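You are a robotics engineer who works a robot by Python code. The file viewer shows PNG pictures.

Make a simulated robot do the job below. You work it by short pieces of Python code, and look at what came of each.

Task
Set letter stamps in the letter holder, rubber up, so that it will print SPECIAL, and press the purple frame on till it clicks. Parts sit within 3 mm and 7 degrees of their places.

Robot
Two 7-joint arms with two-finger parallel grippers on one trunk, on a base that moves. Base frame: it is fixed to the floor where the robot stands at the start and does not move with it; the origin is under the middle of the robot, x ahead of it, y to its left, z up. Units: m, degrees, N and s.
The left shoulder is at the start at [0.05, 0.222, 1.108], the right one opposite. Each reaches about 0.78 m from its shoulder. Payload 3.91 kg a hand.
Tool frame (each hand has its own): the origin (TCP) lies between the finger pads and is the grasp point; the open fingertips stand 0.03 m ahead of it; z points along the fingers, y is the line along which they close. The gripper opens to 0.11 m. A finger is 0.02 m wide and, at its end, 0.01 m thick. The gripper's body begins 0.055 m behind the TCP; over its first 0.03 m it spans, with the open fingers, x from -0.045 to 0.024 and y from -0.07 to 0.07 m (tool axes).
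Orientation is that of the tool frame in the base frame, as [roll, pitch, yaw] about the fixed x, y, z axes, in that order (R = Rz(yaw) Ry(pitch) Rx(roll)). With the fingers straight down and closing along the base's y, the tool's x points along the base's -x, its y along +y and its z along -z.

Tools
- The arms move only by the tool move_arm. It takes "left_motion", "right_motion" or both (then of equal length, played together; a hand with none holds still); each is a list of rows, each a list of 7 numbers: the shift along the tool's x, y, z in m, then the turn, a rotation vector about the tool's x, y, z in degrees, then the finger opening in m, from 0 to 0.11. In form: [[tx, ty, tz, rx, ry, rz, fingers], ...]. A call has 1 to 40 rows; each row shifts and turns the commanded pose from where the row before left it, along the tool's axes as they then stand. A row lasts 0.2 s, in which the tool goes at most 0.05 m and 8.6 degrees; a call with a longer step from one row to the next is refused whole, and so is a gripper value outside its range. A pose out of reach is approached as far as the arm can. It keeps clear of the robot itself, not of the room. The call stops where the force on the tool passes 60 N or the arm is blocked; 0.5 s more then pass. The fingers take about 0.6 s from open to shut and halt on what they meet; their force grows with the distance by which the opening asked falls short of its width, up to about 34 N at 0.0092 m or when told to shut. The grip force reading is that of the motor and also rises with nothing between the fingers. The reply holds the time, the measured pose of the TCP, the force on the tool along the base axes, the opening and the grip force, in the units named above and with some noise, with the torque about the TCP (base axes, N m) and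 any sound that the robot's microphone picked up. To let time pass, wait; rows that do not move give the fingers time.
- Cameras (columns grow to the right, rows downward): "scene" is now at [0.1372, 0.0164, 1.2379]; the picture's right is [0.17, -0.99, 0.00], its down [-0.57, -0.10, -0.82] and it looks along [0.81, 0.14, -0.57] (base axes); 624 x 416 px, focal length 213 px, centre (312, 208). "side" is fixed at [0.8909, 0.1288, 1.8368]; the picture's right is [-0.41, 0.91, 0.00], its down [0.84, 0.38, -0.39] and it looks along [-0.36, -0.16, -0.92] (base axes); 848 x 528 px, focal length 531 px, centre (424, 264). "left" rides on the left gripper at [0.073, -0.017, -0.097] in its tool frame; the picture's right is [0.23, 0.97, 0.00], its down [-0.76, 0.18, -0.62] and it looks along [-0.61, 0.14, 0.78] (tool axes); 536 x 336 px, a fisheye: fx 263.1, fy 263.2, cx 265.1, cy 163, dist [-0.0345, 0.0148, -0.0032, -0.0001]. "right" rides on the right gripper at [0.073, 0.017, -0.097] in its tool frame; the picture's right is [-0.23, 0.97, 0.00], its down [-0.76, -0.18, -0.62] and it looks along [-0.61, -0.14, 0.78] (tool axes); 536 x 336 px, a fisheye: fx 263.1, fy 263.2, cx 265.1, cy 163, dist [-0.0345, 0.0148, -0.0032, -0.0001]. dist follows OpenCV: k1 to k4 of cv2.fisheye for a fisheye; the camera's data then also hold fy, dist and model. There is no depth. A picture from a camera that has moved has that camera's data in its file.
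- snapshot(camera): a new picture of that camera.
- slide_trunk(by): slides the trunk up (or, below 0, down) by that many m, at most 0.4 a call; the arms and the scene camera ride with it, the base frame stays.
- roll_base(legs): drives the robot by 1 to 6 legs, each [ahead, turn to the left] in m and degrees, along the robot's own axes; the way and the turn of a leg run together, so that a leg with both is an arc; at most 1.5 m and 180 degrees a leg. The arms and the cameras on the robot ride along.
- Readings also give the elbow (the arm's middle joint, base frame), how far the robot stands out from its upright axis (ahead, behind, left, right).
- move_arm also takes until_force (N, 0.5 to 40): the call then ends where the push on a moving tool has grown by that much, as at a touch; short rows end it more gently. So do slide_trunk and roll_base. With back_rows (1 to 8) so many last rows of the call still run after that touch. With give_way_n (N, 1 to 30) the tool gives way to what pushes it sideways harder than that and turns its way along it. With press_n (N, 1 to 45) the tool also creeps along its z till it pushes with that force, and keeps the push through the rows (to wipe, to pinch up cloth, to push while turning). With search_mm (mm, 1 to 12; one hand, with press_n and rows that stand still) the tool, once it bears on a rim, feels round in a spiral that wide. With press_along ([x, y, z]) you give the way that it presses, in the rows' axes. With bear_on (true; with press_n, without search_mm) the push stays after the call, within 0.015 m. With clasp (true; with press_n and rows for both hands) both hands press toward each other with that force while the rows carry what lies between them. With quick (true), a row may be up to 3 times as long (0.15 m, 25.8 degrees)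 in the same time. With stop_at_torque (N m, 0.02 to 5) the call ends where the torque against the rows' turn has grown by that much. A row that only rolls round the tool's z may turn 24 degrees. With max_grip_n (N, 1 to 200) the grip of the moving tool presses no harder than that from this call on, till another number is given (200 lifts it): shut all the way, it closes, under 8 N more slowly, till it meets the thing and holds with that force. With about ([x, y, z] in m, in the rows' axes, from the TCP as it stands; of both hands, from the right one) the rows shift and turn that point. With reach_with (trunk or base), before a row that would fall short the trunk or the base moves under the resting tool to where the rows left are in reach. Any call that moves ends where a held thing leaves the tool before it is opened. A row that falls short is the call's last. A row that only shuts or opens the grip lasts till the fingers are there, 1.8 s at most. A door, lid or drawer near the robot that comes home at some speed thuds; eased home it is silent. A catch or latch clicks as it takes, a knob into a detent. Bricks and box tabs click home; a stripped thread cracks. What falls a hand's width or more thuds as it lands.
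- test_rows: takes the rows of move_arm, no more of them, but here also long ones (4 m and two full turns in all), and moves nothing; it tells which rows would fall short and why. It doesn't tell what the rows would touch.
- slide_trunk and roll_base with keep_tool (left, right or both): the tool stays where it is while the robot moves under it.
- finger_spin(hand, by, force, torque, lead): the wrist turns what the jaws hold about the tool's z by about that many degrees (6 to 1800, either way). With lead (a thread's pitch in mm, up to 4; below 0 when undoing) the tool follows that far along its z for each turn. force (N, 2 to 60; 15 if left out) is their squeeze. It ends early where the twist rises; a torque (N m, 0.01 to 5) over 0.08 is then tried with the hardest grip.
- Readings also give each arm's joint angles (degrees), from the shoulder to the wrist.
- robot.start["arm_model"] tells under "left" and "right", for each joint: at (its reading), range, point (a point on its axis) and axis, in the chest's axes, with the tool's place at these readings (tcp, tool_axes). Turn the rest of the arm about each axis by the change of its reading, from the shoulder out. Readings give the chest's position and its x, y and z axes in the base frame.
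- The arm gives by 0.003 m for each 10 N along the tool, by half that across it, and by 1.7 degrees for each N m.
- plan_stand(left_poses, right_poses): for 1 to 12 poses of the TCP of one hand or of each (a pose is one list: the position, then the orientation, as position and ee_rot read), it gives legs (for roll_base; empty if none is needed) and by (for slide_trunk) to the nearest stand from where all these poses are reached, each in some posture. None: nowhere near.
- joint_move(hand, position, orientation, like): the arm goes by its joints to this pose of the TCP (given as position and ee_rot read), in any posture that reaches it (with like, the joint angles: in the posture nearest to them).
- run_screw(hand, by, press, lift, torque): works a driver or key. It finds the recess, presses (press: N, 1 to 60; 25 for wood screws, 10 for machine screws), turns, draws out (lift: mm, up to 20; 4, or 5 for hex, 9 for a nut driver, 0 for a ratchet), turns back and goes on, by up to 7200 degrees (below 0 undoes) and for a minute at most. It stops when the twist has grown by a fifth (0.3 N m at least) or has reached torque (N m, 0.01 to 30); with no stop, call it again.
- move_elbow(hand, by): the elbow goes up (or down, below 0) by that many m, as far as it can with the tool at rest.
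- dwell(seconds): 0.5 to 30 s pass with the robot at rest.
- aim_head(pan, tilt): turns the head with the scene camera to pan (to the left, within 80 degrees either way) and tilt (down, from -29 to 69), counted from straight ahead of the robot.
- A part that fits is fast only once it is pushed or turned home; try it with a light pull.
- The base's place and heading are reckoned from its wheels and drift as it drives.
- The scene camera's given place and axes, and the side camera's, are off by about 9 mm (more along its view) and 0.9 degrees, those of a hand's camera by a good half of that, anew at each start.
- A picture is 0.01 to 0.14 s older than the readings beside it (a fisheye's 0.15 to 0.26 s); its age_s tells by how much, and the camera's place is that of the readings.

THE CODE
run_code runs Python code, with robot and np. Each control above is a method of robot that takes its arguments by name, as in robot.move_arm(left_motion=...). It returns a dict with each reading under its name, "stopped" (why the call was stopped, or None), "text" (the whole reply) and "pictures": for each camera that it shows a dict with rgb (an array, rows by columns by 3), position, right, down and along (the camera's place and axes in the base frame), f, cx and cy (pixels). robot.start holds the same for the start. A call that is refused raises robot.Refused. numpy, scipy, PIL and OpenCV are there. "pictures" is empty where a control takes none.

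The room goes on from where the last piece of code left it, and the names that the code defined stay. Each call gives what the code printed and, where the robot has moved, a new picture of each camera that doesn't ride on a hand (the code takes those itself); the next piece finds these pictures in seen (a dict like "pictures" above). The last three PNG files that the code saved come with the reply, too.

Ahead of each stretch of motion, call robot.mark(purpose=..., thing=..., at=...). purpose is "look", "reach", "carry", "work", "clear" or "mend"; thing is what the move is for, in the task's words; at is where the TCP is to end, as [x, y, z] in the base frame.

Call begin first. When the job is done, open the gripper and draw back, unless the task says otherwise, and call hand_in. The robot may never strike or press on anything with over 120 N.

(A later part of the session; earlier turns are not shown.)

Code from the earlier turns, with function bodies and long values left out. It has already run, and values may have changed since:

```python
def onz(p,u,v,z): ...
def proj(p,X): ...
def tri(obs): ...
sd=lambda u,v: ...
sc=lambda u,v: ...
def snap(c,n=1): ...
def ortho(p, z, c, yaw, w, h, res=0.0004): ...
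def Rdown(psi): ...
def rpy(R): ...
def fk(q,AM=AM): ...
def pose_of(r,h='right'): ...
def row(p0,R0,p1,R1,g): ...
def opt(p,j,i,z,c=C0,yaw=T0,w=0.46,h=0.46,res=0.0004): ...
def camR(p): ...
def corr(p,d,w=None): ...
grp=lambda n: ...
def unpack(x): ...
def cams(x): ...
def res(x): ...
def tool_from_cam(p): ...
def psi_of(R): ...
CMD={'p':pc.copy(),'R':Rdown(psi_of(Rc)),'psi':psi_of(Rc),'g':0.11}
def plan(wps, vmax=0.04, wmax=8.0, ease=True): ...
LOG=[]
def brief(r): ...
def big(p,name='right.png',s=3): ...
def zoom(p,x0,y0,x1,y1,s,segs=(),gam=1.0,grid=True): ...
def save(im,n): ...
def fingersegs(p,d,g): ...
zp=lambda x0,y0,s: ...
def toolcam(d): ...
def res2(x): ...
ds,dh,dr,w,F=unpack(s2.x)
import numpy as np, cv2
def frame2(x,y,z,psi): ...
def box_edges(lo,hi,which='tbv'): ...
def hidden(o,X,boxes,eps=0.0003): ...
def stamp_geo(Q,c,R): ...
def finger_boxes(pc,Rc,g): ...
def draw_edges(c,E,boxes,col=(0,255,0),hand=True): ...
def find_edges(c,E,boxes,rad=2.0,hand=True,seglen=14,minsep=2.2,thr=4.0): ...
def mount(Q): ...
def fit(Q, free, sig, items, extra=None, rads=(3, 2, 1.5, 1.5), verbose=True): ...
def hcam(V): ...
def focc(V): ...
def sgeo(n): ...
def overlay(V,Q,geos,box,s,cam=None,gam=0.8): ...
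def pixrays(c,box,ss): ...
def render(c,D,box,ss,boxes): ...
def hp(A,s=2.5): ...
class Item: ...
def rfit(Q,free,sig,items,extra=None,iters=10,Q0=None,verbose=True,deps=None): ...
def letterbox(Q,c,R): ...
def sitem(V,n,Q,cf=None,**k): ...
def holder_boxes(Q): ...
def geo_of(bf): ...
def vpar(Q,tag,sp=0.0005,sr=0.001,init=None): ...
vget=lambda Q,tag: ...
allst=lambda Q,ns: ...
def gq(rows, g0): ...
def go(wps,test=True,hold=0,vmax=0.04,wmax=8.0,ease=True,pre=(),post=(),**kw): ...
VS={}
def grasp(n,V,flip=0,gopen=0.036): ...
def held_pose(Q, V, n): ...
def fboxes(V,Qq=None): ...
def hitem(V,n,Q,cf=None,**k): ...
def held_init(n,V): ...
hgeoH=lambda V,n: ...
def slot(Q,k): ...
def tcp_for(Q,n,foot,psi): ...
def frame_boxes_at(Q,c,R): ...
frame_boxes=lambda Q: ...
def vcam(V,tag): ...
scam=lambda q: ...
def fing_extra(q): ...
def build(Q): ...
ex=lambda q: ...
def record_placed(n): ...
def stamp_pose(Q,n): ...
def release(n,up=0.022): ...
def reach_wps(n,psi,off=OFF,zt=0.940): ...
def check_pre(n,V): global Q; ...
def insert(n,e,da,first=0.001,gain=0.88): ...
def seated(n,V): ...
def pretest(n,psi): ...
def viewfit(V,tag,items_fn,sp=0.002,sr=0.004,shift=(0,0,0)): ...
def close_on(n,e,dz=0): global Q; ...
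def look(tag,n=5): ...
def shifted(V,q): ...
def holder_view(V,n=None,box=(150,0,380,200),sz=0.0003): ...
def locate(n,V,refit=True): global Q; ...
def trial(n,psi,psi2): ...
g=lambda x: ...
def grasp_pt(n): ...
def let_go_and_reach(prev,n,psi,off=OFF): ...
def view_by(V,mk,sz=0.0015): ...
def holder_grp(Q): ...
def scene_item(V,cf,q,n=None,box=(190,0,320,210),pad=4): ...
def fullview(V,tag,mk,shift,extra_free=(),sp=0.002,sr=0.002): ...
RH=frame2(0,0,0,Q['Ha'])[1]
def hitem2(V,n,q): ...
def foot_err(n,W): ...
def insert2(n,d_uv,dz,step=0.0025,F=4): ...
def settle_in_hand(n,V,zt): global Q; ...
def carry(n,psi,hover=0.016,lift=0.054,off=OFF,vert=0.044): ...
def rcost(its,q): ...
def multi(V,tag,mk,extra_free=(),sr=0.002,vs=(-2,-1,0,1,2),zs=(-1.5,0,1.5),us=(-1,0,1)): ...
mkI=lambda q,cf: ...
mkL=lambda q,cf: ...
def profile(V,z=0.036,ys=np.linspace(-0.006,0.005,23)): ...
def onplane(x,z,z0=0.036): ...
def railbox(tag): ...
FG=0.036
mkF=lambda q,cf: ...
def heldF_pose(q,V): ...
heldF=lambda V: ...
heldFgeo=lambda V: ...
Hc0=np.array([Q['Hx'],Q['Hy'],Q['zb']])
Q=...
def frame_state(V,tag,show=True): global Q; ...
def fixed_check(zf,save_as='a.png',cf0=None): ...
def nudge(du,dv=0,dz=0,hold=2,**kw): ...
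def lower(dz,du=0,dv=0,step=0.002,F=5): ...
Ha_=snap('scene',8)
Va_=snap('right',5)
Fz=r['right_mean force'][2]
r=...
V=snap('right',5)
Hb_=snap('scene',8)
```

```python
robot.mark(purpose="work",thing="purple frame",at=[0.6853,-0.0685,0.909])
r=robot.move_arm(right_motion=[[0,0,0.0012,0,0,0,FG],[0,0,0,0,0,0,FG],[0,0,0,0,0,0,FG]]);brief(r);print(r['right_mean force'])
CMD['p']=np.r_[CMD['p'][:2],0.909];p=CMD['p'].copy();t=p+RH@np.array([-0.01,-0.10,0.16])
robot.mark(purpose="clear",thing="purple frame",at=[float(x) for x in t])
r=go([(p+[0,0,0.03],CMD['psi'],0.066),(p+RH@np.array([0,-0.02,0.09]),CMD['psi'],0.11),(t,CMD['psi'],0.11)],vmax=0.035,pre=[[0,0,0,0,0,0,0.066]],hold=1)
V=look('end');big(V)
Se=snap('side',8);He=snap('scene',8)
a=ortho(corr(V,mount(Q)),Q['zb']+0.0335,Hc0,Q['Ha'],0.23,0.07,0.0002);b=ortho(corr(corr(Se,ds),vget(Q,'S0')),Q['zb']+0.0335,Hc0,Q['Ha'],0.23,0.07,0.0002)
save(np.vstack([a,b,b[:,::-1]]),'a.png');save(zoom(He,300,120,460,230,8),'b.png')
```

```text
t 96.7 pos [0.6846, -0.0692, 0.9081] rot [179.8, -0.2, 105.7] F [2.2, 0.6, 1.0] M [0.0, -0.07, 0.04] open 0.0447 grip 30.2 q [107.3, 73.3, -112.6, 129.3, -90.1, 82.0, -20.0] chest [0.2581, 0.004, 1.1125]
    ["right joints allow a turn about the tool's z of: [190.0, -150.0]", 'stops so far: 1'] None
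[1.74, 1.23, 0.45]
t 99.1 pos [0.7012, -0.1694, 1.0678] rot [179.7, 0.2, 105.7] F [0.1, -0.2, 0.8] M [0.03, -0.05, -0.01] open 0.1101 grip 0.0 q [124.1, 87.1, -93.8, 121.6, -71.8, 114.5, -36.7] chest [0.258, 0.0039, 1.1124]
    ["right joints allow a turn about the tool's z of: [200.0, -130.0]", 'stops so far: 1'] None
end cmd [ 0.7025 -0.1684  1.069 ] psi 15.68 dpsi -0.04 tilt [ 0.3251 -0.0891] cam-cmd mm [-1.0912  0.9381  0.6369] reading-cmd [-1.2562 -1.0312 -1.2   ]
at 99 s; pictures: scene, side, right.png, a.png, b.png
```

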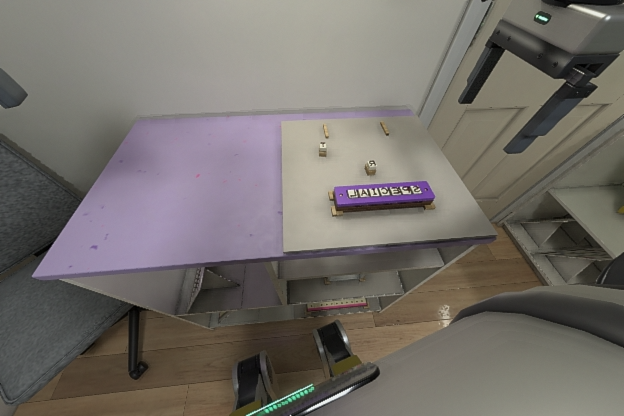

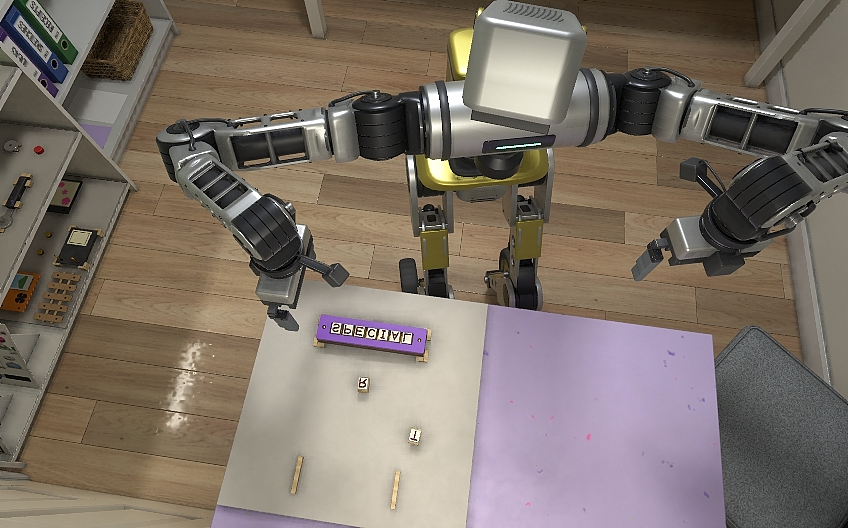

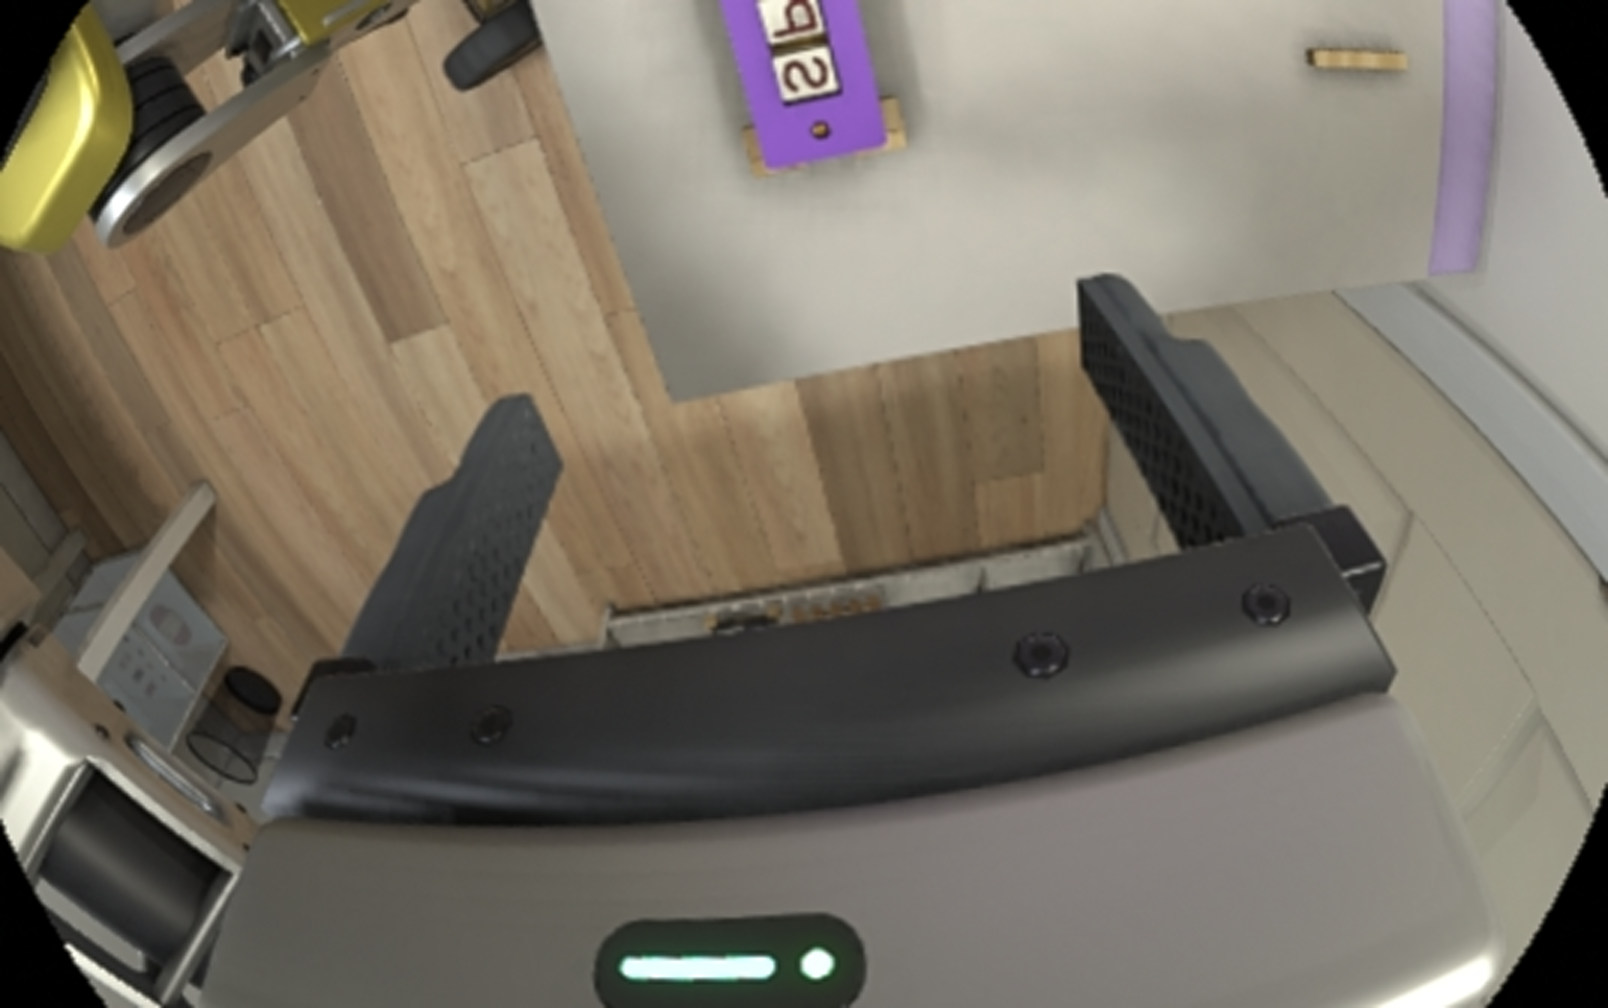

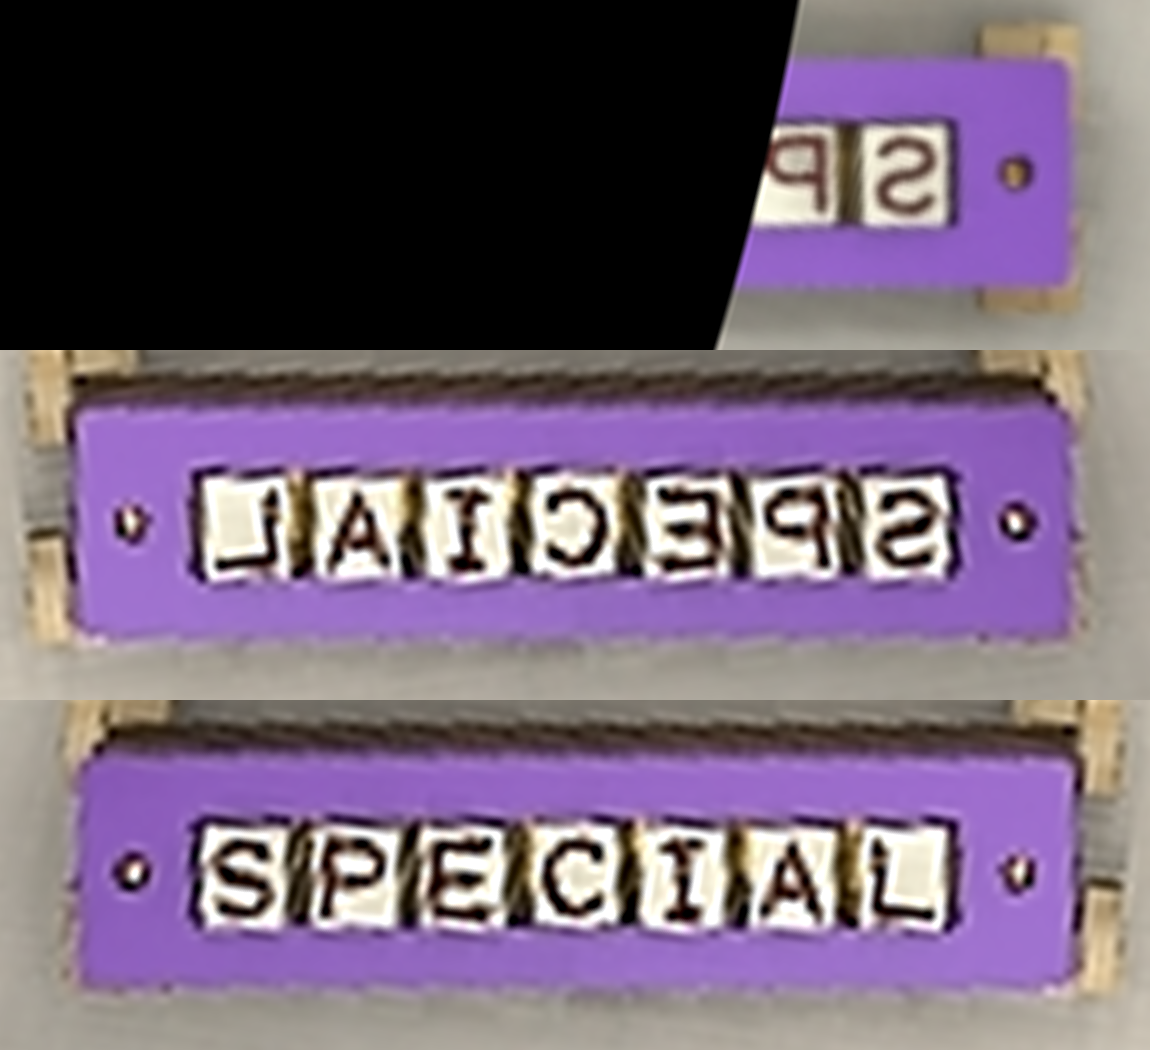

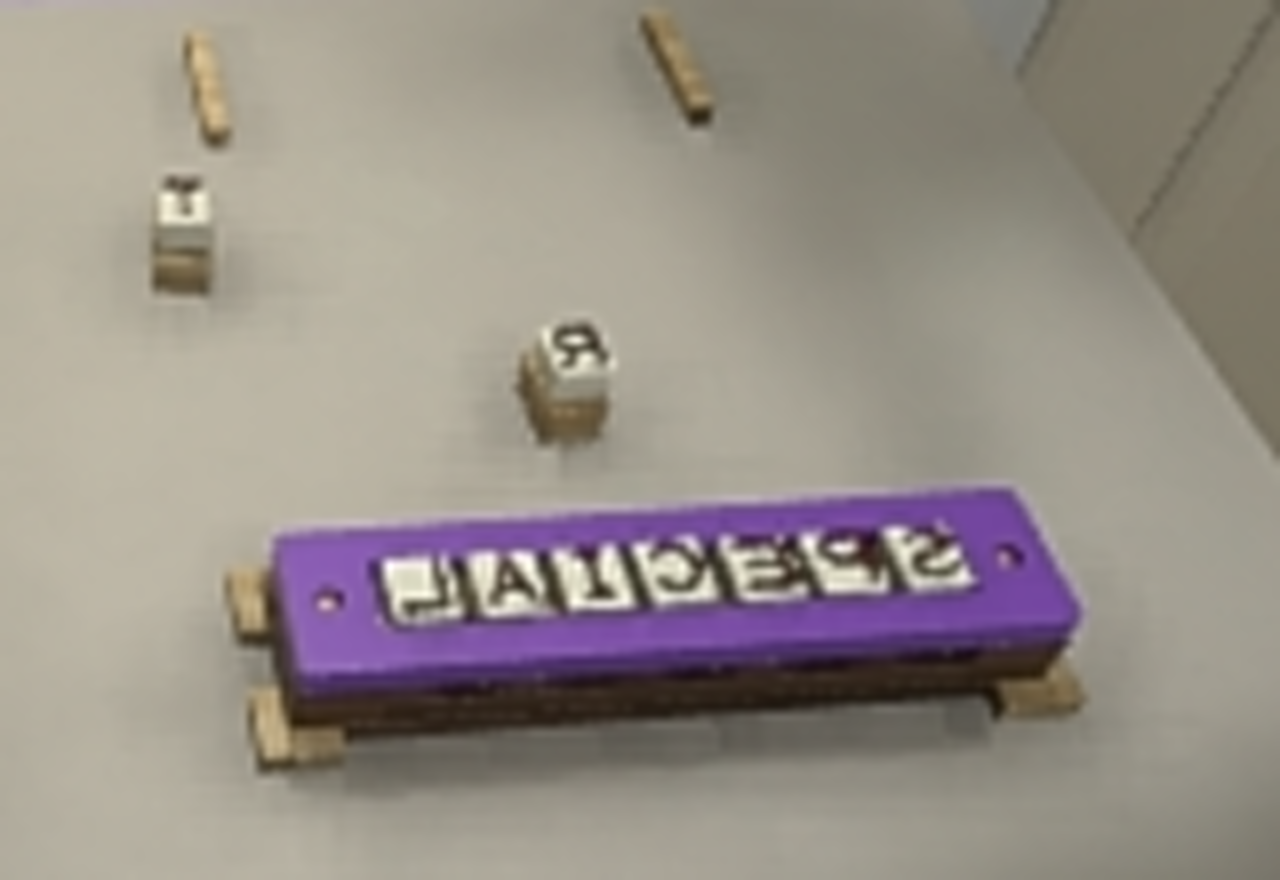

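Request:
hand_in()

```text
Handed in.
```

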